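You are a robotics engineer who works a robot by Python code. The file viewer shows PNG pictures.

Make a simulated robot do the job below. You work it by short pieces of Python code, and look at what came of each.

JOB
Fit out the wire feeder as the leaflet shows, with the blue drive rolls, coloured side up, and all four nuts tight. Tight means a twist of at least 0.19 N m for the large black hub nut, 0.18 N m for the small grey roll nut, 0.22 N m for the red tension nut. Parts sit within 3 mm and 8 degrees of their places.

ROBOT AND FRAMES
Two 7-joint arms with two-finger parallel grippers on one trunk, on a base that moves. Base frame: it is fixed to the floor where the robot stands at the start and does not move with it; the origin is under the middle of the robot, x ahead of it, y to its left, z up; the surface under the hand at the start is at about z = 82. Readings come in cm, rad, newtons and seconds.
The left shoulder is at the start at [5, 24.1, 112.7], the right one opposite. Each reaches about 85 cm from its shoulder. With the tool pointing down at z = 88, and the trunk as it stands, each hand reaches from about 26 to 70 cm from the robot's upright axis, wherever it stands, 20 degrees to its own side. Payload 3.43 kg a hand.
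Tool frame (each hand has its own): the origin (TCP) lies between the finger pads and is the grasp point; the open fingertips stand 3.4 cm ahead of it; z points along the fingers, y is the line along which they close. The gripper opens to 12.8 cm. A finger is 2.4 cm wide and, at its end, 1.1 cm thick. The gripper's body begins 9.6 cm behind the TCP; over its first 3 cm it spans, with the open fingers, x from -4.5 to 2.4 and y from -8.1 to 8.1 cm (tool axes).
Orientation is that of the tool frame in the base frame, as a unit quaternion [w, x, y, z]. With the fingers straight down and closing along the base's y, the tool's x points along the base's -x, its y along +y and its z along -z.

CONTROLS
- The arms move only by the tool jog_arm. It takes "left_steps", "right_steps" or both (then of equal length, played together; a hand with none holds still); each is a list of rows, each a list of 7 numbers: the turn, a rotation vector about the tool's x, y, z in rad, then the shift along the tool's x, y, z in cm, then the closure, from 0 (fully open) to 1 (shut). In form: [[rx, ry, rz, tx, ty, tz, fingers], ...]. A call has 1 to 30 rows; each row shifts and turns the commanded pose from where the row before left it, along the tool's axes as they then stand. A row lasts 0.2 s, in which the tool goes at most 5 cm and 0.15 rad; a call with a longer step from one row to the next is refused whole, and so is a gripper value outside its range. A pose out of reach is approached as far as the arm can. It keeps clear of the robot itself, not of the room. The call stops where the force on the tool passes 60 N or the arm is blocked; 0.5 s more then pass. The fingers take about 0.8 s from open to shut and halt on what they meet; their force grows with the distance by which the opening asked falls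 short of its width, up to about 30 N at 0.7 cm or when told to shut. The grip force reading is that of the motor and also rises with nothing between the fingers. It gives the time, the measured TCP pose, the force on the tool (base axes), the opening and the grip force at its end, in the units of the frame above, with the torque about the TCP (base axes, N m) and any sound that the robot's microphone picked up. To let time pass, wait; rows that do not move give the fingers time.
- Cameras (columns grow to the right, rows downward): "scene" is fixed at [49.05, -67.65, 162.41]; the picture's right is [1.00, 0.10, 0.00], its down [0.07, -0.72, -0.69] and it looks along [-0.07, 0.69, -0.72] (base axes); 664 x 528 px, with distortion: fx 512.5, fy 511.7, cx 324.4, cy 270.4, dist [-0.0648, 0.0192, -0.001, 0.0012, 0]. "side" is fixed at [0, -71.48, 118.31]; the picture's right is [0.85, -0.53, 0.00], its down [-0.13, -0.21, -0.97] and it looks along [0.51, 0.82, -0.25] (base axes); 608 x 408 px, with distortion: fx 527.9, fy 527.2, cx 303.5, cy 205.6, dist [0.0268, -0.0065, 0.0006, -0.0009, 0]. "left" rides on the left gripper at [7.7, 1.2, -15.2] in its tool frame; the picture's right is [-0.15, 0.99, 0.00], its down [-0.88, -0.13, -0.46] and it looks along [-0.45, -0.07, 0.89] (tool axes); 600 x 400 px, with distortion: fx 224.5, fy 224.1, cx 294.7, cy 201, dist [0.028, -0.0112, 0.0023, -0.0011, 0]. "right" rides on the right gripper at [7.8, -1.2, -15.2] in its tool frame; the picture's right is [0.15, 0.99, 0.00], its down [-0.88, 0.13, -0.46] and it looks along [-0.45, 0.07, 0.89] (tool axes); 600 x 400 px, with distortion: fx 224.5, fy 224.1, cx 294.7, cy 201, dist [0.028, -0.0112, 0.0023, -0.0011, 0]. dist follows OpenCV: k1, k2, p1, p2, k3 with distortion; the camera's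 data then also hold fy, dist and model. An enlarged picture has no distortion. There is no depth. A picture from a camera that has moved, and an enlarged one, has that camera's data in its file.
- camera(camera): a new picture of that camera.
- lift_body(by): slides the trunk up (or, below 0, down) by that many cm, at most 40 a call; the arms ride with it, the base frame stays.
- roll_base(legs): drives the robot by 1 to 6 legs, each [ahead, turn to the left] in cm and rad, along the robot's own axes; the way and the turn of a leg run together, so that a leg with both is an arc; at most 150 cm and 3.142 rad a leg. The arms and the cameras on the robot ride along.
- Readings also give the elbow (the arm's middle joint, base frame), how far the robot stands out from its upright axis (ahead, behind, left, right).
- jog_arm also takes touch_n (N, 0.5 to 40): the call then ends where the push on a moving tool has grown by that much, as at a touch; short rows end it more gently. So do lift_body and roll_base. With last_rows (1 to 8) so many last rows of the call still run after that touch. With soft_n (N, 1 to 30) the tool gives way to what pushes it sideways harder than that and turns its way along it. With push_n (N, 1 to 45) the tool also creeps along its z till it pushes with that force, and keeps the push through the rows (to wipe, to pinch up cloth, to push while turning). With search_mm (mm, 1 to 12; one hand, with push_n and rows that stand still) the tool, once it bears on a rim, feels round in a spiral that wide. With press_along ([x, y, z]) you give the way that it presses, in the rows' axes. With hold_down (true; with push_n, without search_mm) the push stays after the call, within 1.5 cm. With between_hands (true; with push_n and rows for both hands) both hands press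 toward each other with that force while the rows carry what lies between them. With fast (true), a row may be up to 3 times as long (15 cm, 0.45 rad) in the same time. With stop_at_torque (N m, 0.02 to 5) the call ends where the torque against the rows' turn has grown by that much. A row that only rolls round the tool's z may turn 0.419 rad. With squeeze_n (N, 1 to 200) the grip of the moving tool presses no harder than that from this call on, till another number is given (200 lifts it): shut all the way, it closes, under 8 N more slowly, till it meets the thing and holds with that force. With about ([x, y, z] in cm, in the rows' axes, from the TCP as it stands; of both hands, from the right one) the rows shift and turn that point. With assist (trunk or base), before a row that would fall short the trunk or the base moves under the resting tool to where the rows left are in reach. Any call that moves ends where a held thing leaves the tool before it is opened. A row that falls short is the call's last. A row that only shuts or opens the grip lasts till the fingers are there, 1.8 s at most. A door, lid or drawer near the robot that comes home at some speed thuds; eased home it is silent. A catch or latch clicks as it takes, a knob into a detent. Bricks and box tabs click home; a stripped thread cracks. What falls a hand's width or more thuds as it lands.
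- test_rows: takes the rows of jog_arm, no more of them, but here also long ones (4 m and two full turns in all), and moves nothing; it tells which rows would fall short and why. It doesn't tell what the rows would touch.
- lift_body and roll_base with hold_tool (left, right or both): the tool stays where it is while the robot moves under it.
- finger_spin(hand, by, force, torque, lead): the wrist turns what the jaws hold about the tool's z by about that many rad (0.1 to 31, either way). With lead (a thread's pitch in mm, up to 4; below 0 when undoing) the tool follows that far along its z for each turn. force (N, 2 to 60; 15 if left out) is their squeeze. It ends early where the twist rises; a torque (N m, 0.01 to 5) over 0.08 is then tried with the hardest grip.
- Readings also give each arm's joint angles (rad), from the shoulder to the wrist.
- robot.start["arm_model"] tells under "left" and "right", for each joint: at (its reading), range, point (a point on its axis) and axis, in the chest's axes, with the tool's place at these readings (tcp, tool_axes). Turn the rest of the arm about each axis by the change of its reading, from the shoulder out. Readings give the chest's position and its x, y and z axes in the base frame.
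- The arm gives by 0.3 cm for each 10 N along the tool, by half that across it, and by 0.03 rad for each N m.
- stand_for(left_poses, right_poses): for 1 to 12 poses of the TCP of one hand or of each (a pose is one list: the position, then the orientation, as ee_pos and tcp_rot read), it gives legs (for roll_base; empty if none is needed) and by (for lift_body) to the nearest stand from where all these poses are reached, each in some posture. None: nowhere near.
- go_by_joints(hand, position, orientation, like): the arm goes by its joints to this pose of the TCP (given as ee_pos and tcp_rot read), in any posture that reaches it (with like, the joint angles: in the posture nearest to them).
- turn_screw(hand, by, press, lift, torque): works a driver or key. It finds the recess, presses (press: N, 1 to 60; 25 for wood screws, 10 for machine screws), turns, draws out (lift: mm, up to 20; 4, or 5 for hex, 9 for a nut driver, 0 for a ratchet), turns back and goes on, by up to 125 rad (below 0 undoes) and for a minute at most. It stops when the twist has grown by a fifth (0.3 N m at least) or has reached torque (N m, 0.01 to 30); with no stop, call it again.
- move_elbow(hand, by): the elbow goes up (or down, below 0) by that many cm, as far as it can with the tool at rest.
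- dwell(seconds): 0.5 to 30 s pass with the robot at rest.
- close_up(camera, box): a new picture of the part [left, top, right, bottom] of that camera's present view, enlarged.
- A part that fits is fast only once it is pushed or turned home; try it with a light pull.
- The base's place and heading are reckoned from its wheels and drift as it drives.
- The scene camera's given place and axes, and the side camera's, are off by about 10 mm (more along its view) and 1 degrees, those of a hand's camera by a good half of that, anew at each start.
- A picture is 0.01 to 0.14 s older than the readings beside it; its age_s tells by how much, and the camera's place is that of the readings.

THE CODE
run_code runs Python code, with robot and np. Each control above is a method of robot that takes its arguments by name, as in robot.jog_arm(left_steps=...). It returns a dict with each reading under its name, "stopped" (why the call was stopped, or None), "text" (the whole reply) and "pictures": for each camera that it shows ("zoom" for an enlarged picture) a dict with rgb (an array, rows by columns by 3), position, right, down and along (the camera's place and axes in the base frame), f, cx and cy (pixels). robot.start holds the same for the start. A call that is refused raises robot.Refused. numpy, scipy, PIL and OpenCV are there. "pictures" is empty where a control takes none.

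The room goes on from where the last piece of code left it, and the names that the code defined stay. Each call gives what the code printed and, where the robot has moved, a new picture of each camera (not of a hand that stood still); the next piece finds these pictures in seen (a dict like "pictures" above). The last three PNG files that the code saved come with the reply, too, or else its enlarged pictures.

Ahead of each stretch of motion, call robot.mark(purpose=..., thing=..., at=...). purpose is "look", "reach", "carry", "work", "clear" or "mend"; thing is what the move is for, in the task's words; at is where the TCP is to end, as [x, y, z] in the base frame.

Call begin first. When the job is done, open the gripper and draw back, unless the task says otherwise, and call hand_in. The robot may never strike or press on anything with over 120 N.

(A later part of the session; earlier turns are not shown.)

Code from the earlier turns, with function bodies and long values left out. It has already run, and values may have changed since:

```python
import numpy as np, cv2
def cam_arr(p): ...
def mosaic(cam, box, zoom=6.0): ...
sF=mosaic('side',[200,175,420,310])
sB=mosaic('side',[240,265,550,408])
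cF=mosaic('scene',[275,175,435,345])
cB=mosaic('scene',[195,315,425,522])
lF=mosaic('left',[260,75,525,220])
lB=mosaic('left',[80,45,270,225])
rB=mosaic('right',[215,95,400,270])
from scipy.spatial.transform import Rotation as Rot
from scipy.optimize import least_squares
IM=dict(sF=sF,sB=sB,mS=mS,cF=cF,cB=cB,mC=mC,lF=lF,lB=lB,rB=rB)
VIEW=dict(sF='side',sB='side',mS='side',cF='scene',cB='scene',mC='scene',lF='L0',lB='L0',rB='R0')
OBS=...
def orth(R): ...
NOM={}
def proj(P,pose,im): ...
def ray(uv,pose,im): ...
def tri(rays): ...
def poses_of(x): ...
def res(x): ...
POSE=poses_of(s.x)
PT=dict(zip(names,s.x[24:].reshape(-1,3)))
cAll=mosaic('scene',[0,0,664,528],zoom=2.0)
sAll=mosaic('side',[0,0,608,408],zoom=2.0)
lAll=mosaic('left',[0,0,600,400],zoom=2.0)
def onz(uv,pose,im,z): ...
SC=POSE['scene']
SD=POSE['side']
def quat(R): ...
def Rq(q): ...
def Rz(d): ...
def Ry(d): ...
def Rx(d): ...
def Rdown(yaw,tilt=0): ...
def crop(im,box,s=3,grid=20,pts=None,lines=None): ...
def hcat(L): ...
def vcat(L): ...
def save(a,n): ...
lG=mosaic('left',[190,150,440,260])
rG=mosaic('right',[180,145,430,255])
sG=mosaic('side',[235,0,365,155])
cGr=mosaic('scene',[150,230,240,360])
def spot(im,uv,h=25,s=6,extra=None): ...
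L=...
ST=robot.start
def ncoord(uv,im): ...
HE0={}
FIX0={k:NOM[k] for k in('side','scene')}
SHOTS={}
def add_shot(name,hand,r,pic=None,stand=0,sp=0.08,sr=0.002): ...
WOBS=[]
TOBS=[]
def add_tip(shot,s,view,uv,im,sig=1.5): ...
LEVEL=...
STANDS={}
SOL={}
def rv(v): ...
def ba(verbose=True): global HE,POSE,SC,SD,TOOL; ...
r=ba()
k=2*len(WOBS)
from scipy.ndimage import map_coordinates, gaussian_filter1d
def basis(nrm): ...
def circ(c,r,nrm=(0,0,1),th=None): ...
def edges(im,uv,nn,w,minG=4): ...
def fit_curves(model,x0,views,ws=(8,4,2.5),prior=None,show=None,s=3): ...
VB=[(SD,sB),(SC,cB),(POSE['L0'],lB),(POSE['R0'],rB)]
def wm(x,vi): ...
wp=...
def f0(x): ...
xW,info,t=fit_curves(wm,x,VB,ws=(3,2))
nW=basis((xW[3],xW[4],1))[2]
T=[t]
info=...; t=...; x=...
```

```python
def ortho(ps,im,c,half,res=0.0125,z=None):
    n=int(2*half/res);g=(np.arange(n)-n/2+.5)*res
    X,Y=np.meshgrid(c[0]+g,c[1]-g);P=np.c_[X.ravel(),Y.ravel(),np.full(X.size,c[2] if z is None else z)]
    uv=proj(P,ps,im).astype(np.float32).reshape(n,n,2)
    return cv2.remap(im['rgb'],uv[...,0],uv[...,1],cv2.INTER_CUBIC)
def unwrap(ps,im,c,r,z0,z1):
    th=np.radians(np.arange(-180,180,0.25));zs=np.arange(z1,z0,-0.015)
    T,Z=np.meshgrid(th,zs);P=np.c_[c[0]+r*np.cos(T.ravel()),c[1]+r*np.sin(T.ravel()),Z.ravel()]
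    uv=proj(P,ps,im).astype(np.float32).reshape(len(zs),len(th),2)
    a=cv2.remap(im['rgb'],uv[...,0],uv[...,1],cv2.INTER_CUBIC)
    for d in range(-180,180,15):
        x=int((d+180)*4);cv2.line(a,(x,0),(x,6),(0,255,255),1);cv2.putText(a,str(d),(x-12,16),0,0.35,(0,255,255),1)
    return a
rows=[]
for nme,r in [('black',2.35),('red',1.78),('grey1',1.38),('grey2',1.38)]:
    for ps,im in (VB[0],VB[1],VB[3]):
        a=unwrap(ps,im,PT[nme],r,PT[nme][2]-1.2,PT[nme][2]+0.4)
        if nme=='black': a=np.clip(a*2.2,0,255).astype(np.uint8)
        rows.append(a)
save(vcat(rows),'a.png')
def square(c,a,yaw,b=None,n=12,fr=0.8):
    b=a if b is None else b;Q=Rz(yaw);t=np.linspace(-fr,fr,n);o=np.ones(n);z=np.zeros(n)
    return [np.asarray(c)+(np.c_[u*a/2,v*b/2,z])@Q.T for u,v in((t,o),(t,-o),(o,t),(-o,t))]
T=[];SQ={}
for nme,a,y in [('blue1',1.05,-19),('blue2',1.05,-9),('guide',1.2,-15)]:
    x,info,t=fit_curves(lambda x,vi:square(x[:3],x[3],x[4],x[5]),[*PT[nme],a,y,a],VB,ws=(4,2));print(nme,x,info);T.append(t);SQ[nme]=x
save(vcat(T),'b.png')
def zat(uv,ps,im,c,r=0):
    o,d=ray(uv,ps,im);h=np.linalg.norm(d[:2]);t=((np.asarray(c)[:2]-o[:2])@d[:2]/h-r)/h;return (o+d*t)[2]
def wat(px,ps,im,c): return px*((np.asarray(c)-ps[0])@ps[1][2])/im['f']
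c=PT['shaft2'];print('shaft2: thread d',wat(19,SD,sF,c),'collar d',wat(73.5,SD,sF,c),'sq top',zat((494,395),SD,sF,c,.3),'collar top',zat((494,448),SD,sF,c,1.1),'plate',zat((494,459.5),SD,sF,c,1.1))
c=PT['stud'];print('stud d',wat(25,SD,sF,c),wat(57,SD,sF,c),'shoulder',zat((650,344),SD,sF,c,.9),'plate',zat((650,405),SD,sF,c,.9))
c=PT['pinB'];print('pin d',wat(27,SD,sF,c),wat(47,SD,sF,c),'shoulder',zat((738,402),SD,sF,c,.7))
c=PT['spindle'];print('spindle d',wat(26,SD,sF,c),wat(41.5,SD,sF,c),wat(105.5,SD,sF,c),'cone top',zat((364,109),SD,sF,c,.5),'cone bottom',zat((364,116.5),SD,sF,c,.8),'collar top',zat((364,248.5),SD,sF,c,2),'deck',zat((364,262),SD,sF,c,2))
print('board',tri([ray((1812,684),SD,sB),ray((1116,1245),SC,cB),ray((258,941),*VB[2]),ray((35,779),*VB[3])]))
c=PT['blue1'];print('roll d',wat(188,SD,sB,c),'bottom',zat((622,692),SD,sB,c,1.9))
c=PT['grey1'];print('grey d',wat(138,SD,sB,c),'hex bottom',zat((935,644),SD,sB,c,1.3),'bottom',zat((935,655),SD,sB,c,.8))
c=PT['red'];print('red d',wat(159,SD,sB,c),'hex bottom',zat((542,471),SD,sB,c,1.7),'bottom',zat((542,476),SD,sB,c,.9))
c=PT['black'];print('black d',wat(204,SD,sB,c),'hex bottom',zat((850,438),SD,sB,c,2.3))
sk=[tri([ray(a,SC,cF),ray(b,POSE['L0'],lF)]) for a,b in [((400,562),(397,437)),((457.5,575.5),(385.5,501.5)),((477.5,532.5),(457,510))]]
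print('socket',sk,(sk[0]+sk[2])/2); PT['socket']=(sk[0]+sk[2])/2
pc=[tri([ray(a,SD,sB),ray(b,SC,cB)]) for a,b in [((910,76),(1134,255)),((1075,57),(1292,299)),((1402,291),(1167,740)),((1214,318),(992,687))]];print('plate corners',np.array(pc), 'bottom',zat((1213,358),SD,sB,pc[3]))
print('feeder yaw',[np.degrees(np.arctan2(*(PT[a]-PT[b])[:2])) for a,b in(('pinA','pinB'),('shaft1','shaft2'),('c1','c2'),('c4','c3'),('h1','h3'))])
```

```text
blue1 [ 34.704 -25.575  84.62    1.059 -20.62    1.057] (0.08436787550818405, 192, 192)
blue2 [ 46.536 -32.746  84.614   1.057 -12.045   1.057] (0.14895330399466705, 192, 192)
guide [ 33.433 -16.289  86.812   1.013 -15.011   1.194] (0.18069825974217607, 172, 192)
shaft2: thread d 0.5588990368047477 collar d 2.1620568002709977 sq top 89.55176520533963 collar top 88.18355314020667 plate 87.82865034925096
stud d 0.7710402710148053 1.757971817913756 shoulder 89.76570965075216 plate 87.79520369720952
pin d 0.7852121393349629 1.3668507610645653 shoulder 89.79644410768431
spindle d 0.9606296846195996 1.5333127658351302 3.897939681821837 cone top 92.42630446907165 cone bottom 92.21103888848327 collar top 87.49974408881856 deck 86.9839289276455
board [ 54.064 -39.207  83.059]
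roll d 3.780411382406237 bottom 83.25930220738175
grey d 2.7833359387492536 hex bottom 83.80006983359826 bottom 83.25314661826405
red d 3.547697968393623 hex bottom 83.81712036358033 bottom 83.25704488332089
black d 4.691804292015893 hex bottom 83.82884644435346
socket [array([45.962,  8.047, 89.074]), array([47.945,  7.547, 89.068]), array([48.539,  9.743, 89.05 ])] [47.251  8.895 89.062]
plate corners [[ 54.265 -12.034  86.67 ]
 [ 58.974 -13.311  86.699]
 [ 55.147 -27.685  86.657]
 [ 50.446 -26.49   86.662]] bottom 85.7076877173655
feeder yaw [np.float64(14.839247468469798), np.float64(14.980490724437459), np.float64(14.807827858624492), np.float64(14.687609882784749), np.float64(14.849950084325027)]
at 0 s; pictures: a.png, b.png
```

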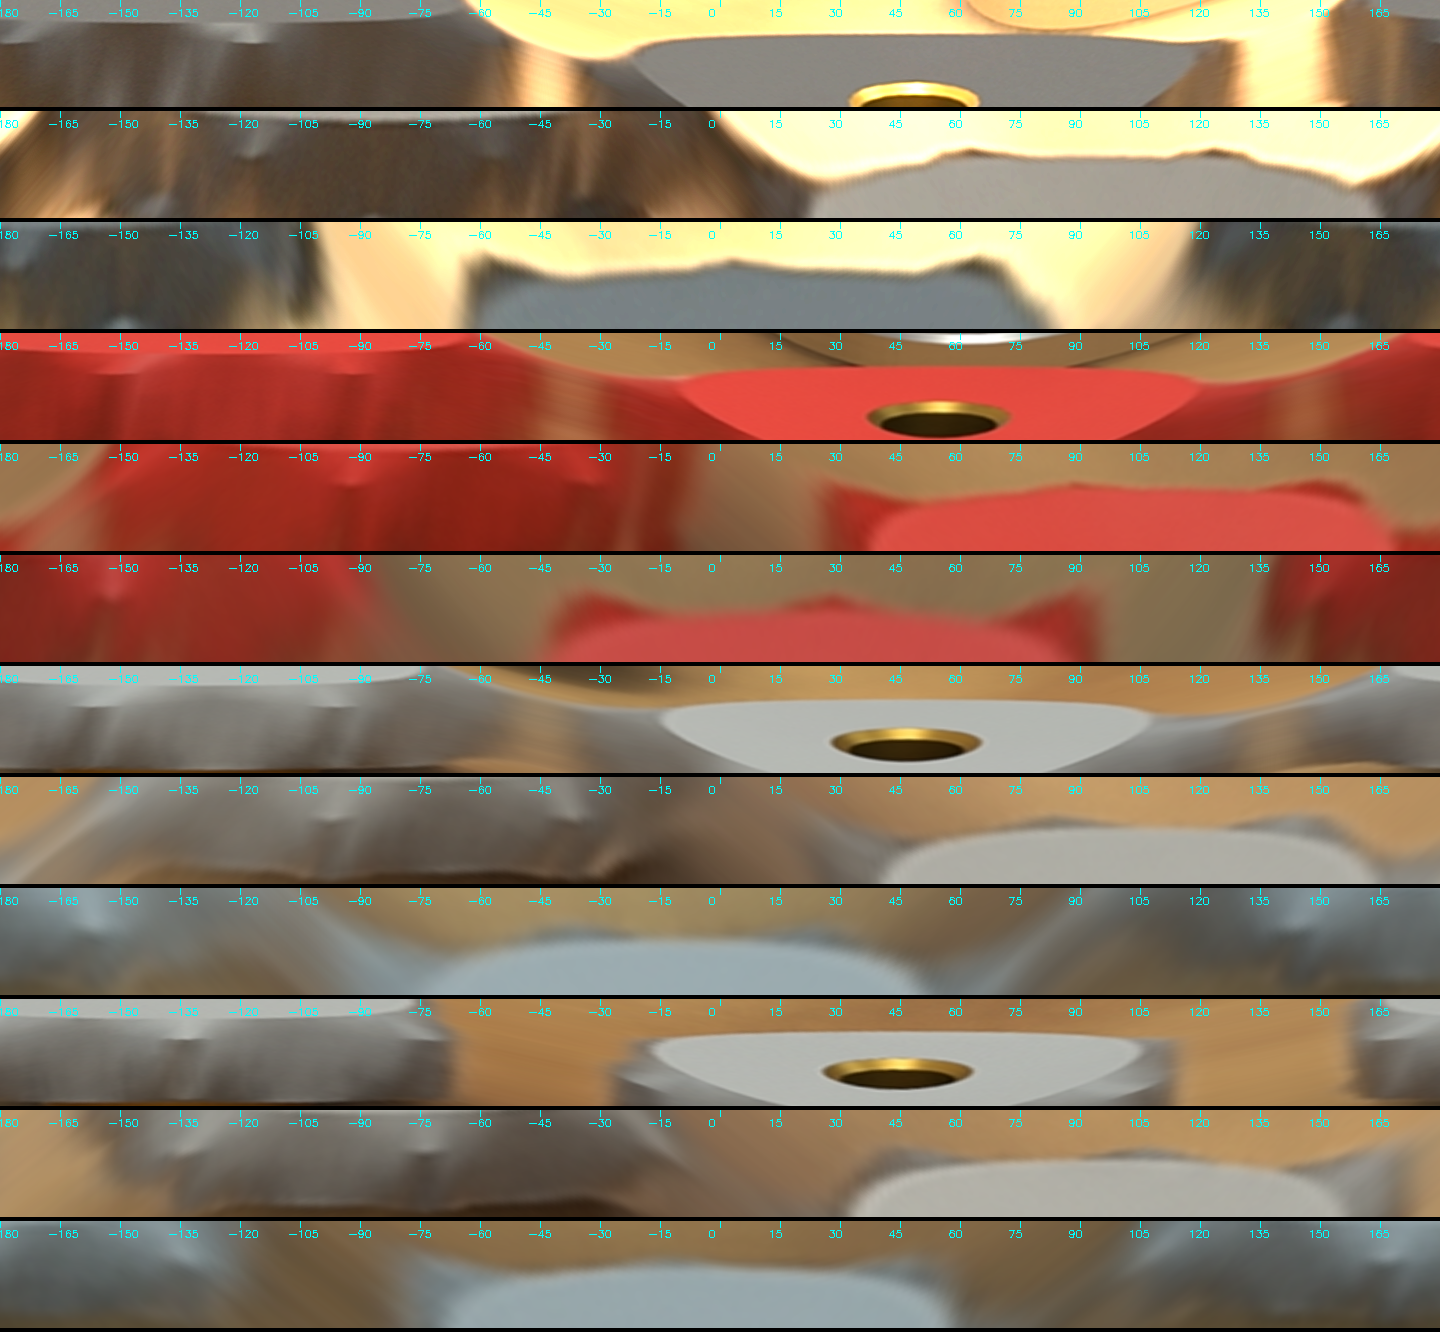

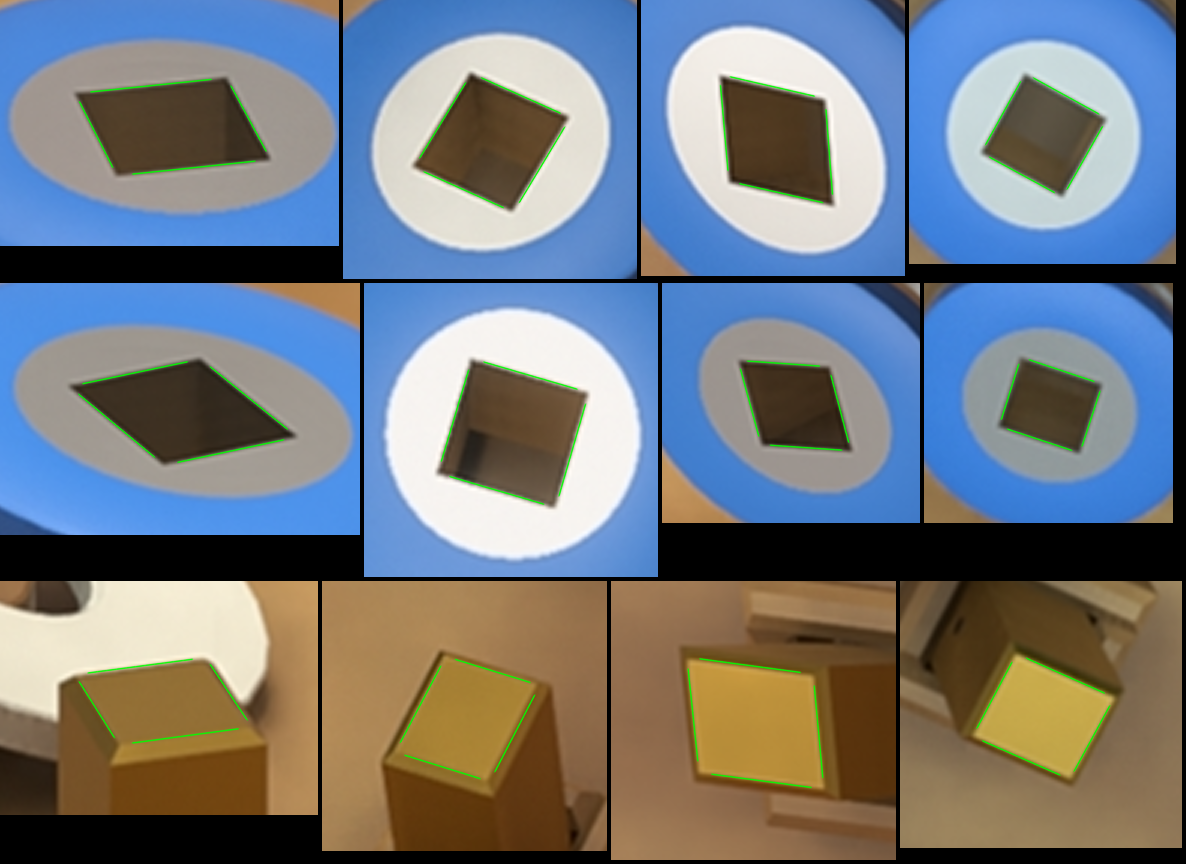

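```python
rAll=mosaic('right',[0,0,600,400],zoom=2.5)
save(crop(rAll,[0,0,1500,800],1,50),'a.png')
cR=mosaic('scene',[0,170,260,528],zoom=3.5);save(crop(cR,[0,0,cR['rgb'].shape[1],cR['rgb'].shape[0]],1,50),'b.png')
sR=mosaic('side',[0,150,260,408],zoom=3.5);save(crop(sR,[0,0,sR['rgb'].shape[1],sR['rgb'].shape[0]],1,50),'c.png')
```

```text
at 0 s; pictures: a.png, b.png, c.png
```

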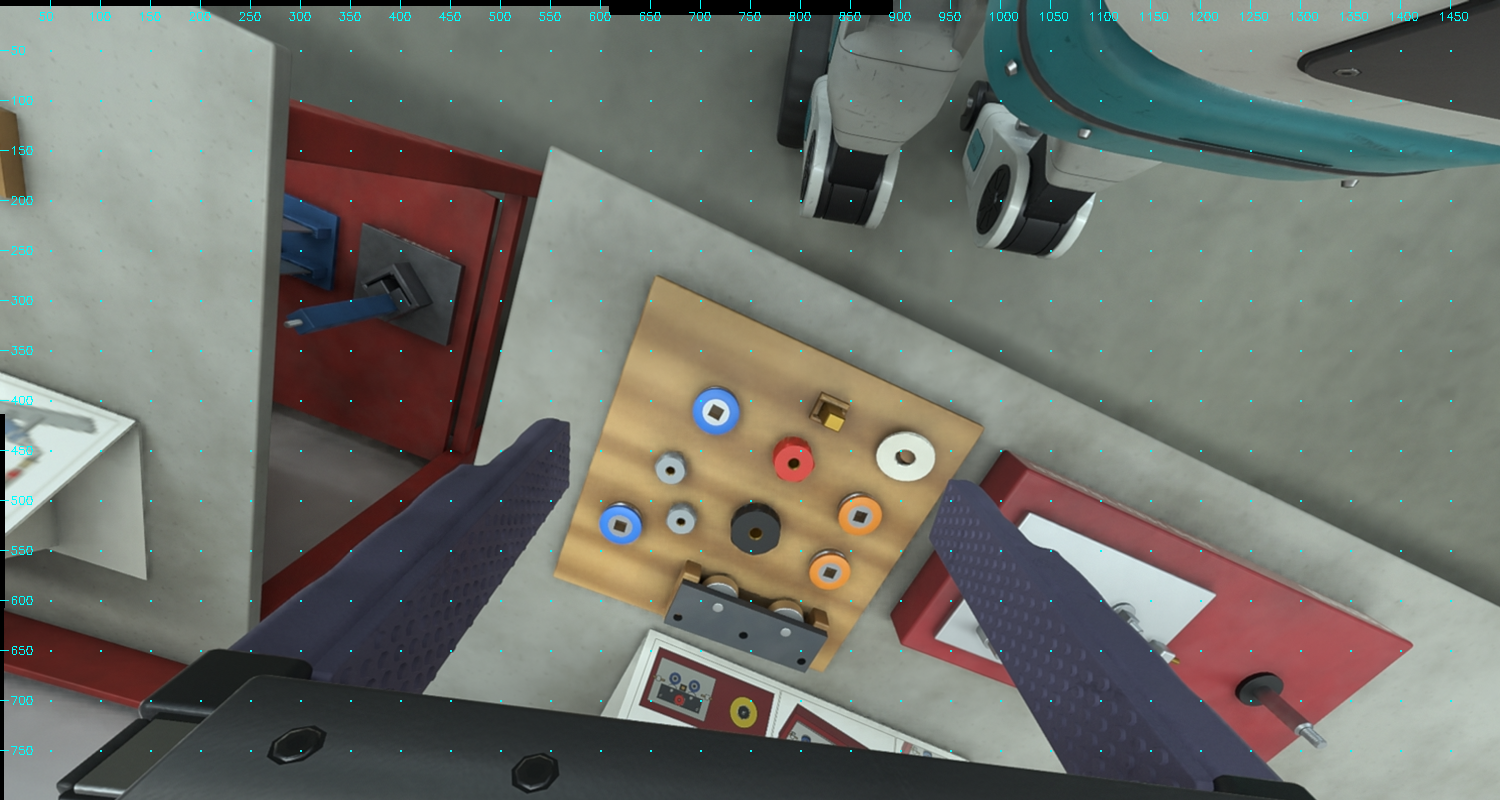

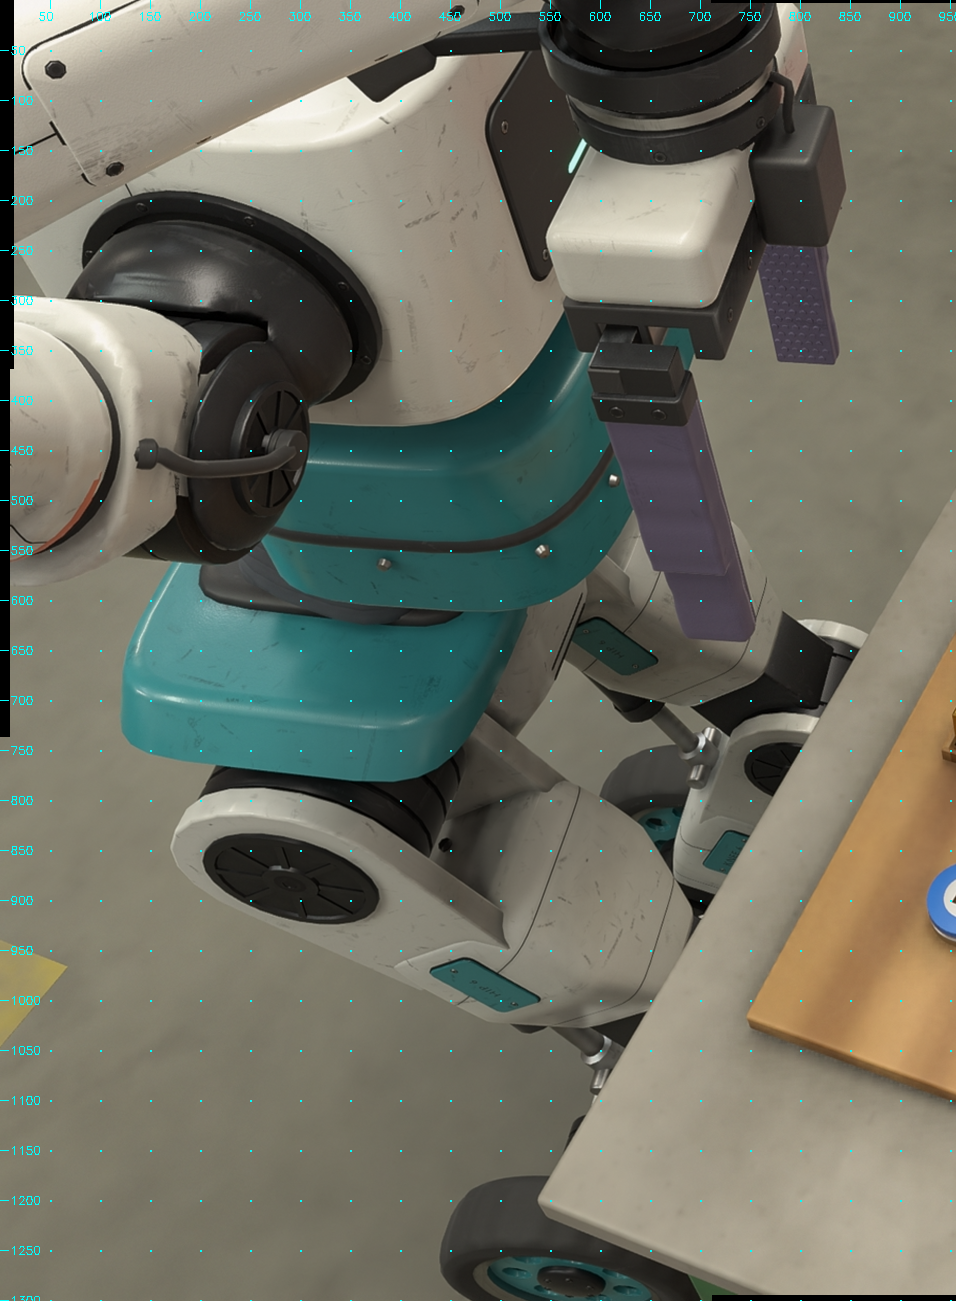

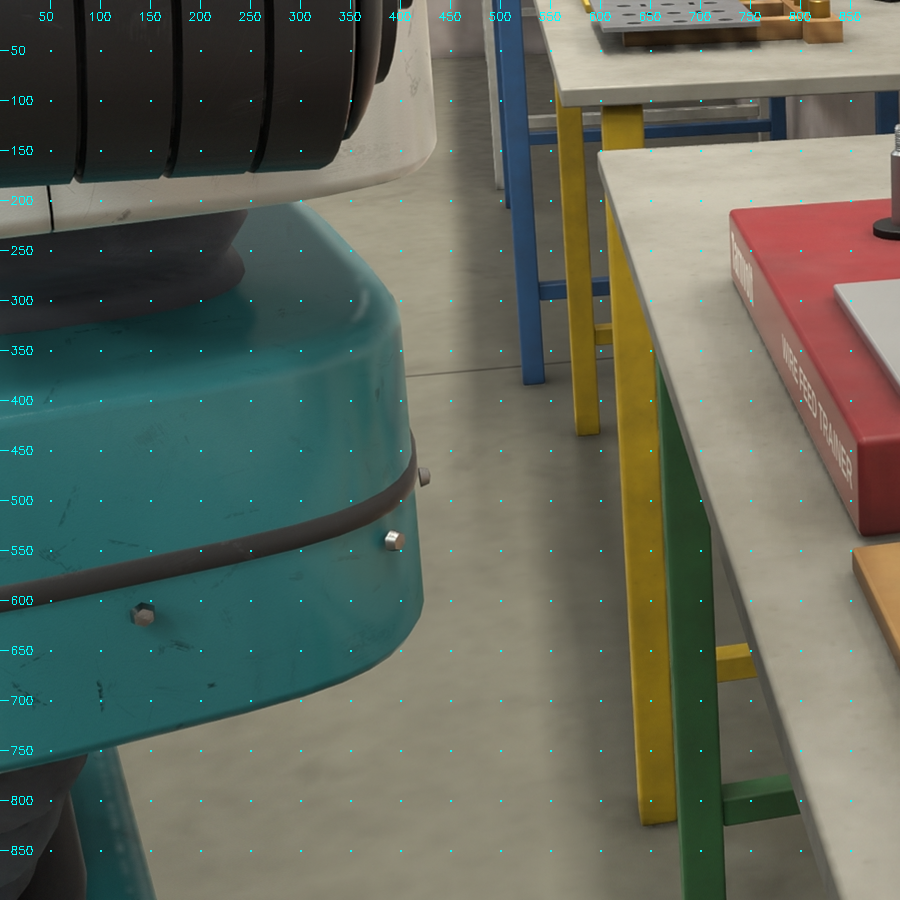

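```python
R0=POSE['R0'];L0=POSE['L0']
print('right knee outer',tri([ray((803,205),R0,rAll),ray((440,80),L0,lAll)]),'inner',tri([ray((885,220),R0,rAll),ray((510,70),L0,lAll)]))
print('left knee hub',tri([ray((996,198),R0,rAll),ray((790,768),SC,cR)]))
print('table corner',tri([ray((551,146),R0,rAll),ray((56,38),L0,lAll),ray((307,1043),SC,cAll)]),tri([ray((768,259),SC,cAll),ray((340,384),SD,sAll)]))
for z in (75,60,40,20): print('near leg ray',z,onz((690,1278),SC,cR,z))
U=Rz(-15)@[1,0,0];V=Rz(-15)@[0,1,0]
AM=ST['arm_model']
def fk(hand,q):
    m=AM[hand];R=np.eye(3);t=np.zeros(3);pts=[]
    for i in range(7):
        a=np.array(m['axis'][i]);a=a/np.linalg.norm(a);p=np.array(m['point'][i]);Q=rv(a*(q[i]-m['at'][i]))
        pts.append(R@p+t);t=R@(p-Q@p)+t;R=R@Q
    return R@np.array(m['tcp'])+t,R@orth(np.array(m['tool_axes'])).T,pts
def ik(hand,p,R,q0,base=(0,0,0),zc=112.7):
    B=Rz(base[2]);pl=B.T@(np.array(p)-[base[0],base[1],zc]);Rl=B.T@R;rg=np.array(AM[hand]['range']);q0=np.clip(q0,rg[:,0]+.021,rg[:,1]-.021)
    def f(q):
        a,b,_=fk(hand,q);return np.r_[a-pl,20*Rot.from_matrix(b@Rl.T).as_rotvec(),0.05*(q-q0)]
    s=least_squares(f,q0,bounds=(rg[:,0]+.02,rg[:,1]-.02));return s.x,float(np.linalg.norm(s.fun[:6])),B@fk(hand,s.x)[2][3]+[base[0],base[1],zc]
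LAST=ST
CUR={h:(TOOL[s][0].copy(),TOOL[s][1].copy()) for h,s in(('left','L0'),('right','R0'))}   # best guess of the commanded pose, world
GRIP={'left':0.,'right':0.}
def clo(w): return float(np.clip(1-w/12.8,0,1))
def sstep(u,a=0,b=1): u=np.clip((u-a)/(b-a),0,1);return u*u*(3-2*u)
from scipy.interpolate import BSpline
def plan(hand,ctrl,R1=None,g1=None,rot=(0,1),gr=(0,1),v=4.0,w=0.13,ramp=2.5,start=None,n=None,spin=0):
    """B-spline from the present pose by control points; returns list of (p,R,g)"""
    p0,R0_=CUR[hand] if start is None else start[:2];g0=GRIP[hand] if start is None else start[2]
    R1=R0_ if R1 is None else R1;g1=g0 if g1 is None else g1
    C=np.array([p0]+list(ctrl),float);k=min(3,len(C)-1)
    kn=np.r_[[0]*k,np.linspace(0,1,len(C)-k+1),[1]*k];u=np.linspace(0,1,600);P=BSpline(kn,C,k)(u)
    s=np.r_[0,np.cumsum(np.linalg.norm(np.diff(P,axis=0),axis=1))];fr=s/s[-1] if s[-1]>1e-6 else u
    dr=Rot.from_matrix(R0_.T@R1).as_rotvec()
    lin=np.clip((fr-rot[0])/(rot[1]-rot[0]),0,1);a=0.6*lin+0.4*sstep(lin)
    m=np.r_[0,np.cumsum((( np.diff(s)/v)**4+(np.diff(a)*np.linalg.norm(dr)/w)**4)**.25+1e-12)]
    N=max(2,int(np.ceil(m[-1]+min(ramp,m[-1]+1)))) if n is None else n
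    t=np.arange(N)+.5;sp=np.minimum(1,np.minimum(t,N-t)/ramp);mm=np.cumsum(sp)/sp.sum()*m[-1]
    return [(np.array([np.interp(x,m,P[:,j]) for j in range(3)]),R0_@rv(dr*np.interp(x,m,a)),g0+(g1-g0)*sstep(np.interp(x,m,fr),*gr)) for x in mm]
def rows_of(hand,poses):
    p,R=CUR[hand];out=[]
    for p1,R1,g in poses:
        out.append([float(v) for v in np.r_[Rot.from_matrix(R.T@R1).as_rotvec(),R.T@(p1-p),g]]);p,R=p1,R1
    return out
tiltW=np.degrees(np.arccos(nW[2]));azW=np.degrees(np.arctan2(nW[1],nW[0]))
RW=Rdown(azW,-tiltW);print(RW[:,2],nW)
gW=xW[:3]+nW*(3.4-0.6)      # TCP at the grasp
pre=gW+nW*5
PL=plan('left',[pre+nW*8+[0,3,3],pre],RW,clo(7.0),rot=(0,.9));print(len(PL),pre)
print(robot.test_rows(left_steps=rows_of('left',PL+[(gW,RW,clo(7))]))['text'])
q=np.array(ST['left_joint angles'])
for p,R,g in PL+[(gW,RW,0)]: q,e,el=ik('left',p,R,q)
print(q,e,el)
for yaw in(-45,-15,0,15): print(yaw,ik('left',PT['spindle']+[0,0,-2.5],Rdown(yaw),q))
```

```text
right knee outer [ 17.14  -18.278  41.899] inner [17.324 -6.825 41.842]
left knee hub [12.148  7.141 42.079]
table corner [ 17.966 -39.953  81.726] [51.284 85.297 81.697]
near leg ray 75 [ 23.531 -40.383  75.   ]
near leg ray 60 [ 19.375 -35.738  60.   ]
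near leg ray 40 [ 13.833 -29.544  40.   ]
near leg ray 20 [  8.292 -23.35   20.   ]
[-0.29   0.269 -0.918] [ 0.29  -0.269  0.918]
11 [ 38.441 -11.292  91.679]
left hand would fall short: row 8, 9 (row 8: the arm would meet the robot's body; short by 1.5 cm and 0.052 rad; no clear posture reaches the last pose from here; it does with the base 10.0 cm ahead and 0.0 to the left; it does with the tool turned by [-0.175, 0.157, 0.105] rad about the base axes; with assist the robot looks for a place from which the rows are in reach)
[ 1.507 -0.341 -1.629  0.942  1.756 -1.854  0.562] 4.659885279939438e-05 [ 33.485  11.867 110.756]
-45 (array([ 1.596,  0.838, -1.535,  1.435,  1.58 , -1.627, -0.188]), 0.0002488842618063125, array([ 27.212,  45.82 , 113.327]))
-15 (array([ 1.597,  0.838, -1.537,  1.435,  1.581, -1.626,  0.335]), 0.00025458467848893536, array([ 27.213,  45.818, 113.347]))
0 (array([ 1.598,  0.838, -1.538,  1.434,  1.581, -1.626,  0.597]), 0.0002699017624624664, array([ 27.213,  45.818, 113.358]))
15 (array([ 1.598,  0.838, -1.539,  1.434,  1.582, -1.625,  0.859]), 0.0002920523257005027, array([ 27.213,  45.817, 113.37 ]))
at 0 s; pictures: scene, side
```

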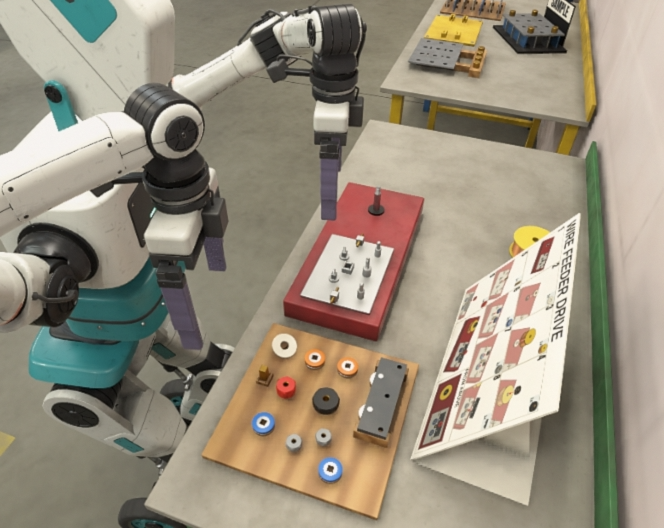

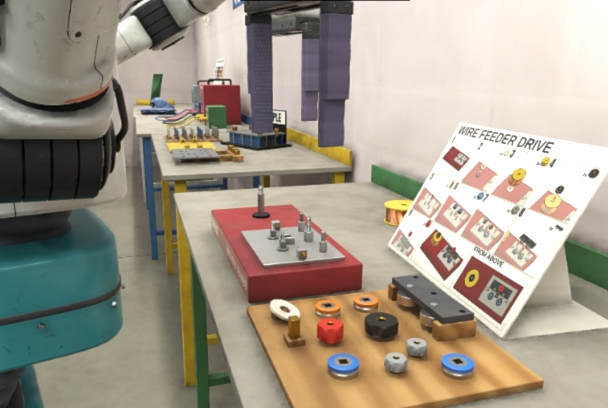

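```python
import time
def rel(st,p,R):
    B=Rz(st[2]);return [float(v) for v in B.T@(np.array(p)-[st[0],st[1],0])]+quat(B.T@R)
def okat(st,hand,poses):
    r=robot.stand_for(**{hand+'_poses':[rel(st,*a) for a in poses]});return r['text'].replace('\n',' ')
def spool_pose(yaw,tilt,dz=0):
    R=Rdown(yaw,tilt);return (PT['spool']+[0,0,dz]+R[:,2]*0.0,R)
def tasks(st):
    d={'washer':[(gW,RW),(pre,RW)],'spool0':[spool_pose(0,0),spool_pose(0,0,7)],'spool10':[spool_pose(0,10),spool_pose(0,10,7)],'spool20':[spool_pose(0,20),spool_pose(0,20,7)],
    'spindle':[(PT['spindle']+[0,0,-3],Rdown(-15)),(PT['spindle']+[0,0,6],Rdown(-15))],'spindle20':[(PT['spindle']+[0,0,-2],Rdown(0,20)),(PT['spindle']+[0,0,7],Rdown(0,20))]}
    for k in('black','guide','blue1','blue2','grey1','h2'): d[k]=[([*PT[k][:2],z],Rdown(-15)) for z in (87,97)]
    for k in('shaft1','shaft2','stud'): d[k]=[([*PT[k][:2],z],Rdown(-15)) for z in (92,100)]
    return d
t0=time.time()
for st in [(11,-2,-25),(10,0,-35)]:
    print(st)
    for k,P in tasks(st).items(): print('  ',k,okat(st,'left',P))
print(time.time()-t0)
```

```text
(11, -2, -25)
   washer legs: [] by: 0.0
   spool0 legs: [[0.0, 0.785], [21.21, 0.0], [0.0, -0.785]] by: 0.0
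   spool10 legs: [[0.0, 1.107], [16.77, 0.0], [0.0, -1.107]] by: 0.0
   spool20 legs: [[0.0, 0.785], [10.61, 0.0], [0.0, -0.785]] by: 0.0
   spindle legs: [] by: 0.0
   spindle20 legs: [] by: 0.0
   black legs: [] by: 0.0
   guide legs: [] by: 0.0
   blue1 legs: [] by: 0.0
   blue2 legs: [[0.0, -0.785], [10.61, 0.0], [0.0, 0.785]] by: 0.0
   grey1 legs: [] by: 0.0
   h2 legs: [] by: 0.0
   shaft1 legs: [] by: -10.0
   shaft2 legs: [] by: -10.0
   stud legs: [] by: 0.0
(10, 0, -35)
   washer legs: [] by: 0.0
   spool0 legs: [[0.0, 1.107], [16.77, 0.0], [0.0, -1.107]] by: 0.0
   spool10 legs: [[0.0, 0.785], [10.61, 0.0], [0.0, -0.785]] by: 0.0
   spool20 legs: [[0.0, 0.785], [10.61, 0.0], [0.0, -0.785]] by: 0.0
   spindle legs: [] by: 0.0
   spindle20 legs: [] by: -10.0
   black legs: [] by: 0.0
   guide legs: [] by: 0.0
   blue1 legs: [] by: 0.0
   blue2 legs: [[7.5, 0.0]] by: 0.0
   grey1 legs: [] by: 0.0
   h2 legs: [] by: 0.0
   shaft1 legs: [] by: -10.0
   shaft2 legs: [] by: -10.0
   stud legs: [] by: 0.0
2.758056879043579
at 0 s; pictures: scene, side
```

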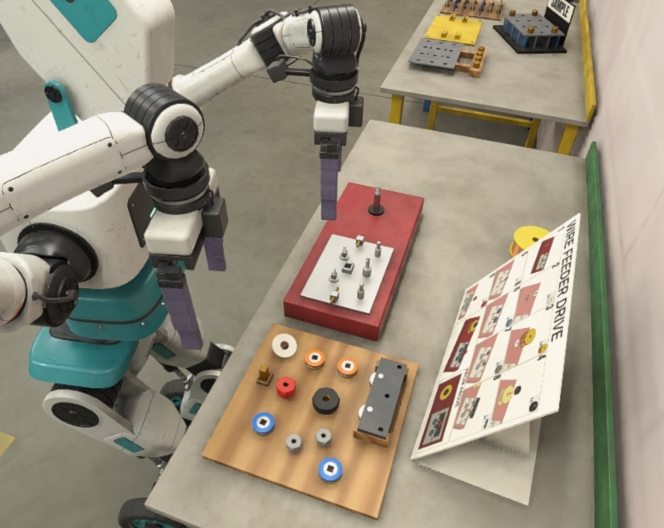

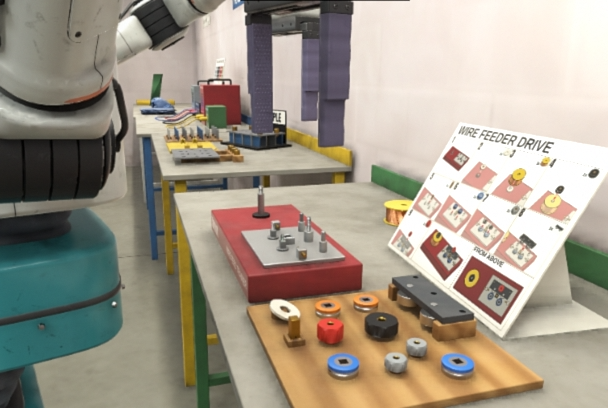

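```python
o,d1=ray((120,750),SD,sR);_,d2=ray((155,895),SD,sR);nn=np.cross(d1,d2)
for uv in [(440,715),(520,615),(450,755)]:
    oo,d=ray(uv,SC,cR);print('hip',oo+d*((o-oo)@nn)/(d@nn))
print('belly bottom',zat((380,665),SD,sR,(12,-12)))
for st in [(13,5,-30),(14,9,-30),(15,13,-30),(13,8,-40)]:
    print(st,'n',np.dot(U[:2],st[:2]));T_=tasks(st)
    for k in('washer','spool0','spool10','spool20','spindle','spindle20','black'): print('  ',k,okat(st,'left',T_[k]))
    for hd in(-15,0):
        s2=(st[0],st[1],hd);print('   right',hd,[ (k,okat(s2,'right',T_[k])) for k in('guide','blue1','blue2','grey1','h2','shaft1','shaft2','stud') if okat(s2,'right',T_[k])!='legs: [] by: 0.0'])
```

```text
hip [  3.661 -14.942  80.466]
hip [ 4.007 -5.594 77.174]
hip [  3.861 -15.872  78.012]
belly bottom 87.7930477772891
(13, 5, -30) n 11.262940516245283
   washer legs: [] by: 0.0
   spool0 legs: [[0.0, 1.107], [16.77, 0.0], [0.0, -1.107]] by: 0.0
   spool10 legs: [[0.0, 0.785], [10.61, 0.0], [0.0, -0.785]] by: 0.0
   spool20 legs: [[7.5, 0.0]] by: 0.0
   spindle legs: [] by: 0.0
   spindle20 legs: [[0.0, -1.571], [7.5, 0.0], [0.0, 1.571]] by: 0.0
   black legs: [] by: 0.0
   right -15 [('guide', 'legs: [] by: -10.0')]
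   right 0 [('guide', 'legs: [[-7.5, 0.0]] by: 0.0'), ('blue1', 'legs: [[-7.5, 0.0]] by: 0.0'), ('stud', 'legs: [] by: 10.0')]
(14, 9, -30) n 11.19359016212427
   washer legs: [] by: 0.0
   spool0 legs: [[0.0, 1.107], [16.77, 0.0], [0.0, -1.107]] by: 0.0
   spool10 legs: [[7.5, 0.0]] by: 0.0
   spool20 legs: [[7.5, 0.0]] by: 0.0
   spindle legs: [] by: 0.0
   spindle20 legs: [] by: -20.0
   black legs: [[7.5, 0.0]] by: 0.0
   right -15 [('guide', 'legs: [[0.0, -1.571], [7.5, 0.0], [0.0, 1.571]] by: 0.0')]
   right 0 [('guide', 'legs: [] by: -20.0'), ('blue1', 'legs: [[-7.5, 0.0]] by: 0.0')]
(15, 13, -30) n 11.124239808003253
   washer legs: [[0.0, -1.571], [7.5, 0.0], [0.0, 1.571]] by: 0.0
   spool0 legs: [[0.0, 1.107], [16.77, 0.0], [0.0, -1.107]] by: 0.0
   spool10 legs: [[7.5, 0.0]] by: 0.0
   spool20 legs: [[7.5, 0.0]] by: 0.0
   spindle legs: [] by: -10.0
   spindle20 legs: [] by: -20.0
   black legs: [[0.0, -1.571], [7.5, 0.0], [0.0, 1.571]] by: 0.0
   right -15 [('guide', 'legs: [[-7.5, 0.0]] by: 0.0')]
   right 0 [('guide', 'legs: [] by: -20.0'), ('blue1', 'legs: [[-7.5, 0.0]] by: 0.0')]
(13, 8, -40) n 10.48648338093772
   washer legs: [] by: 0.0
   spool0 legs: [[0.0, 0.785], [10.61, 0.0], [0.0, -0.785]] by: 0.0
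   spool10 legs: [[7.5, 0.0]] by: 0.0
   spool20 legs: [[0.0, -1.571], [-7.5, 0.0], [0.0, 1.571]] by: 0.0
   spindle legs: [] by: -10.0
   spindle20 legs: [] by: -20.0
   black legs: [] by: 0.0
   right -15 [('guide', 'legs: [] by: -10.0')]
   right 0 [('guide', 'legs: [[-7.5, 0.0]] by: 0.0'), ('blue1', 'legs: [[-7.5, 0.0]] by: 0.0'), ('stud', 'legs: [] by: 10.0')]
at 0 s; pictures: scene, side
```

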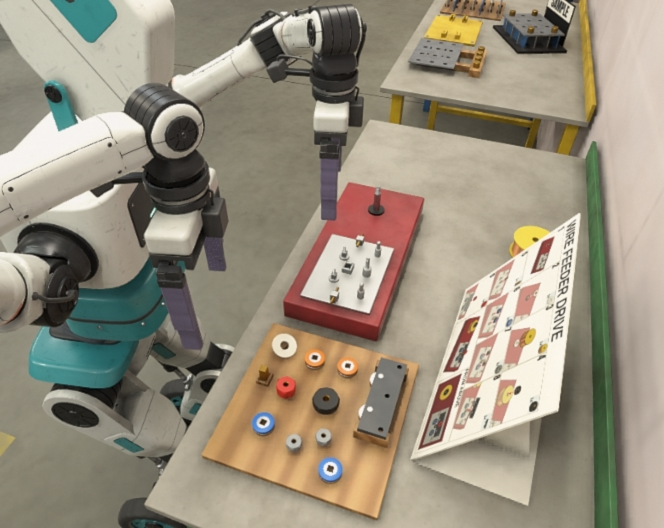

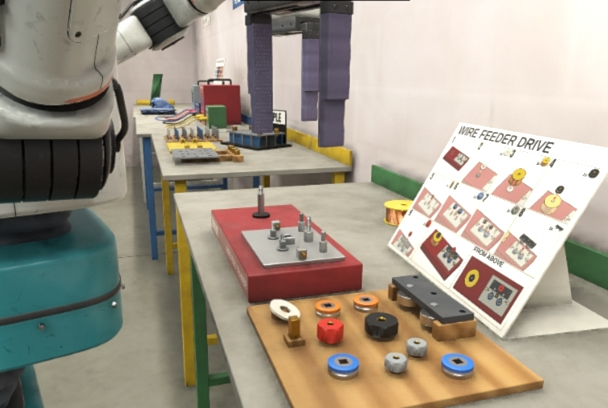

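```python
def dry(st,hand,poses):
    B=Rz(st[2]);P=[(B.T@(np.array(p)-[st[0],st[1],0]),B.T@R,0.3) for p,R in poses]
    return robot.test_rows(**{hand+'_steps':rows_of(hand,P)})['text']
def at(k,z): return np.array([PT[k][0],PT[k][1],z])
for st in [(11.5,0,-30),(11.5,0,-35),(11.5,0,-40),(10.8,-3.2,-33)]:
  for tl in (10,15,20):
    seq=[(pre+nW*6,RW),(gW,RW),(gW+[3,3,12],Rdown(-35,-10)),(at('spindle',99),Rdown(-15)),(at('spindle',90.6),Rdown(-15)),(at('spindle',100),Rdown(-15)),spool_pose(0,tl,7),spool_pose(0,tl,-0.5),spool_pose(0,tl,10)]
    print(st,tl,dry(st,'left',seq))
for st in [(7,2,-15),(6,2,-10),(5,3,-10),(11.5,0,-15),(6,-1,-10)]:
    seq=[(at('spindle',100),Rdown(0,15)),(at('spindle',91.5),Rdown(0,15)),(at('spindle',102),Rdown(0,15)),(at('black',98),Rdown(-27)),(at('black',87),Rdown(-27)),(at('black',98),Rdown(-27)),(at('spindle',99),Rdown(-15))]
    print(st,'L',dry(st,'left',seq))
    seq=[]
    for a,b,y in [('guide','socket',-15),('blue1','shaft1',75),('blue2','shaft2',75),('h2','stud',75)]:
        seq+=[(at(a,96),Rdown(y)),(at(a,87),Rdown(y)),(at(a,97),Rdown(y)),(at(b,99),Rdown(y)),(at(b,92),Rdown(y)),(at(b,99),Rdown(y))]
    print(st,'R',dry(st,'right',seq))
```

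```text
(11.5, 0, -30) 10 every row is in reach
(11.5, 0, -30) 15 every row is in reach
(11.5, 0, -30) 20 every row is in reach
(11.5, 0, -35) 10 every row is in reach
(11.5, 0, -35) 15 every row is in reach
(11.5, 0, -35) 20 every row is in reach
(11.5, 0, -40) 10 left hand would fall short: row 4, 5, 6 (row 4: joint 4 at its end (1 is at the shoulder); short by 28.4 cm and 0.279 rad; another posture of the arm reaches the last pose; with assist the robot looks for a place from which the rows are in reach)
(11.5, 0, -40) 15 left hand would fall short: row 4, 5, 6 (row 4: joint 4 at its end (1 is at the shoulder); short by 28.4 cm and 0.279 rad; another posture of the arm reaches the last pose; with assist the robot looks for a place from which the rows are in reach)
(11.5, 0, -40) 20 left hand would fall short: row 4, 5, 6 (row 4: joint 4 at its end (1 is at the shoulder); short by 28.4 cm and 0.279 rad; another posture of the arm reaches the last pose; with assist the robot looks for a place from which the rows are in reach)
(10.8, -3.2, -33) 10 every row is in reach
(10.8, -3.2, -33) 15 every row is in reach
(10.8, -3.2, -33) 20 every row is in reach
(7, 2, -15) L every row is in reach
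Traceback (most recent call last):
  File "code19", line 16, in <module>
    print(st,'R',dry(st,'right',seq))
                 ~~~^^^^^^^^^^^^^^^^
  File "code19", line 4, in dry
    return robot.test_rows(**{hand+'_steps':rows_of(hand,P)})['text']
           ~~~~~~~~~~~~~~~^^^^^^^^^^^^^^^^^^^^^^^^^^^^^^^^^^^
Refused: row 24 goes too far
at 0 s; pictures: scene, side
```

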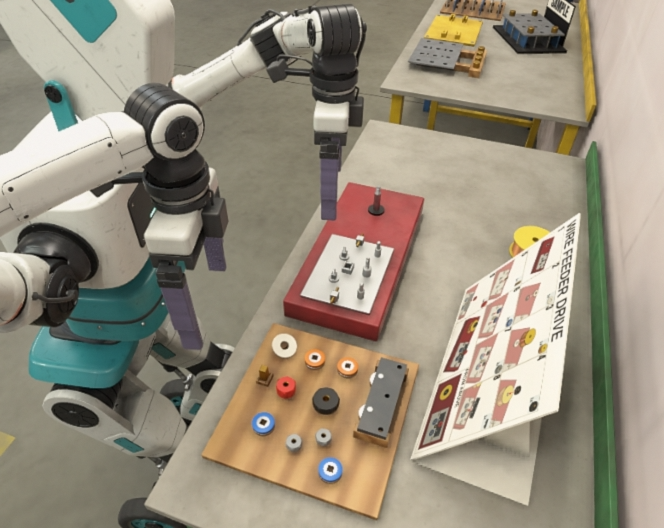

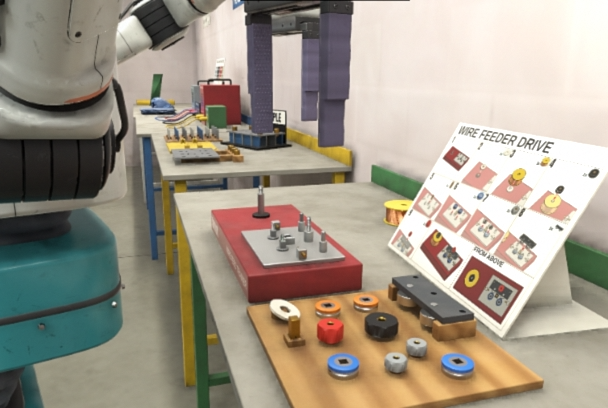

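```python
for st in [(7,2,-15),(6,2,-10),(5.2,-1,-10),(7,-2,-8),(8,-2.3,-3),(10.8,-3.2,-5)]:
    seq=[(at('spindle',100),Rdown(0,15)),(at('spindle',91.5),Rdown(0,15)),(at('spindle',102),Rdown(0,15)),(at('black',98),Rdown(-27)),(at('black',87),Rdown(-27)),(at('black',98),Rdown(-27)),(at('spindle',99),Rdown(-15))]
    print(st,'L',dry(st,'left',seq))
    for grp in ([('guide','socket',-15),('blue1','shaft1',75)],[('blue2','shaft2',75),('h2','stud',75)]):
        seq=[]
        for a,b,y in grp:
            seq+=[(at(a,96),Rdown(y)),(at(a,87),Rdown(y)),(at(a,97),Rdown(y)),(at(b,99),Rdown(y)),(at(b,92),Rdown(y)),(at(b,99),Rdown(y))]
        print(st,'R',dry(st,'right',seq))
q=np.array(ST['right_joint angles'])
for y in(-105,-15,75): print(y,ik('right',at('blue1',87),Rdown(y),q,(7,-2,-8)),ik('right',at('shaft1',93),Rdown(y),q,(7,-2,-8)))
```

```text
(7, 2, -15) L every row is in reach
(7, 2, -15) R right hand would fall short: row 2, 4, 5, 6, 7, 8, 9, 10, 11, 12 (row 2: joint 1, 2 at its end (1 is at the shoulder); short by 2.1 cm and 0.0 rad; no clear posture reaches the last pose from here; it does with the tool turned by [0.262, 0.0, 0.0] rad about the base axes; with assist the robot looks for a place from which the rows are in reach)
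(7, 2, -15) R right hand would fall short: row 1, 2, 3, 4, 5, 6, 7, 8, 9, 10, 11, 12 (row 1: joint 1, 7 at its end (1 is at the shoulder); short by 10.9 cm and 0.663 rad; no clear posture reaches the last pose from here; it does with the tool turned by [0.192, -0.192, 0.0] rad about the base axes; with assist the robot looks for a place from which the rows are in reach)
(6, 2, -10) L every row is in reach
(6, 2, -10) R right hand would fall short: row 4, 5, 6, 7, 8, 9, 10, 11, 12 (row 4: joint 1, 2 at its end (1 is at the shoulder); short by 24.7 cm and 0.0 rad; no clear posture reaches the last pose from here; it does with the tool turned by [0.262, -0.017, 0.0] rad about the base axes; with assist the robot looks for a place from which the rows are in reach)
(6, 2, -10) R right hand would fall short: row 1, 2, 3, 4, 5, 6, 7, 8, 9, 10, 11, 12 (row 1: joint 1, 7 at its end (1 is at the shoulder); short by 10.6 cm and 0.611 rad; no clear posture reaches the last pose from here; it does with the base 10.0 cm ahead and 0.0 to the left; it does with the tool turned by [-0.017, -0.262, 0.0] rad about the base axes; with assist the robot looks for a place from which the rows are in reach)
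(5.2, -1, -10) L every row is in reach
(5.2, -1, -10) R right hand would fall short: row 2, 4, 5, 6, 7, 8, 9, 10, 11, 12 (row 2: joint 1, 2 at its end (1 is at the shoulder); short by 4.0 cm and 0.0 rad; no clear posture reaches the last pose from here; it does with the tool turned by [0.262, -0.017, 0.0] rad about the base axes; with assist the robot looks for a place from which the rows are in reach)
(5.2, -1, -10) R right hand would fall short: row 1, 2, 3, 4, 5, 6, 7, 8, 9, 10, 11, 12 (row 1: joint 1, 7 at its end (1 is at the shoulder); short by 10.0 cm and 0.576 rad; no clear posture reaches the last pose from here; it does with the base 10.0 cm ahead and 0.0 to the left; it does with the tool turned by [0.332, -0.401, 0.0] rad about the base axes; with assist the robot looks for a place from which the rows are in reach)
(7, -2, -8) L every row is in reach
(7, -2, -8) R right hand would fall short: row 2, 4, 5, 6, 7, 8, 9, 10, 11, 12 (row 2: joint 1, 2 at its end (1 is at the shoulder); short by 3.3 cm and 0.0 rad; no clear posture reaches the last pose from here; it does with the tool turned by [0.262, -0.035, 0.0] rad about the base axes; with assist the robot looks for a place from which the rows are in reach)
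(7, -2, -8) R right hand would fall short: row 1, 2, 3, 4, 5, 6, 7, 8, 9, 10, 11, 12 (row 1: joint 1, 7 at its end (1 is at the shoulder); short by 8.7 cm and 0.524 rad; no clear posture reaches the last pose from here; it does with the base 10.0 cm ahead and 0.0 to the left; it does with the tool turned by [0.157, -0.209, 0.0] rad about the base axes; with assist the robot looks for a place from which the rows are in reach)
(8, -2.3, -3) L every row is in reach
(8, -2.3, -3) R right hand would fall short: row 4, 5, 6, 7, 8, 9, 10, 11, 12 (row 4: joint 1, 2 at its end (1 is at the shoulder); short by 25.2 cm and 0.0 rad; the last pose is in reach with the trunk moved by 10.0 cm; with assist the robot looks for a place from which the rows are in reach)
(8, -2.3, -3) R right hand would fall short: row 1, 2, 3, 4, 5, 6, 7, 8, 9, 10, 11, 12 (row 1: joint 1, 7 at its end (1 is at the shoulder); short by 7.7 cm and 0.454 rad; no clear posture reaches the last pose from here; it does with the base 10.0 cm ahead and 0.0 to the left; it does with the tool turned by [-0.052, -0.262, 0.0] rad about the base axes; with assist the robot looks for a place from which the rows are in reach)
(10.8, -3.2, -5) L every row is in reach
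(10.8, -3.2, -5) R right hand would fall short: row 1, 2, 3, 4, 5, 6, 7, 8, 9, 10, 11, 12 (row 1: the arm would meet the robot's body; short by 4.8 cm and 0.035 rad; no clear posture reaches the last pose from here; it does with the tool turned by [0.209, 0.157, 0.0] rad about the base axes; with assist the robot looks for a place from which the rows are in reach)
(10.8, -3.2, -5) R right hand would fall short: row 1, 2, 3, 4, 5, 6, 7, 8, 9, 10, 11, 12 (row 1: joint 1, 7 at its end (1 is at the shoulder); short by 6.8 cm and 0.454 rad; the last pose is in reach with the trunk moved by 10.0 cm; with assist the robot looks for a place from which the rows are in reach)
-105 (array([-0.743,  2.546,  0.559,  2.387, -1.35 ,  0.814, -0.097]), 0.0009457088684408323, array([ 25.121, -45.579, 130.885])) (array([-1.132,  2.546,  1.242,  2.205, -1.381,  0.659,  0.104]), 21.889789066961495, array([ 30.614, -45.657, 123.472]))
-15 (array([-0.745,  2.543,  0.561,  2.387, -1.351,  0.817, -1.667]), 0.00046069836624129304, array([ 25.115, -45.64 , 130.827])) (array([-1.132,  2.546,  1.242,  2.205, -1.381,  0.659, -1.467]), 21.887014341269904, array([ 30.614, -45.656, 123.472]))
75 (array([-0.905,  2.445,  0.75 ,  2.451, -1.571,  1.008, -2.982]), 1.9601962809278675, array([ 26.08 , -48.048, 126.779])) (array([-1.132,  2.546,  1.245,  2.219, -1.421,  0.658, -2.982]), 21.895733756065297, array([ 30.613, -45.655, 123.476]))
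at 0 s; pictures: scene, side
```

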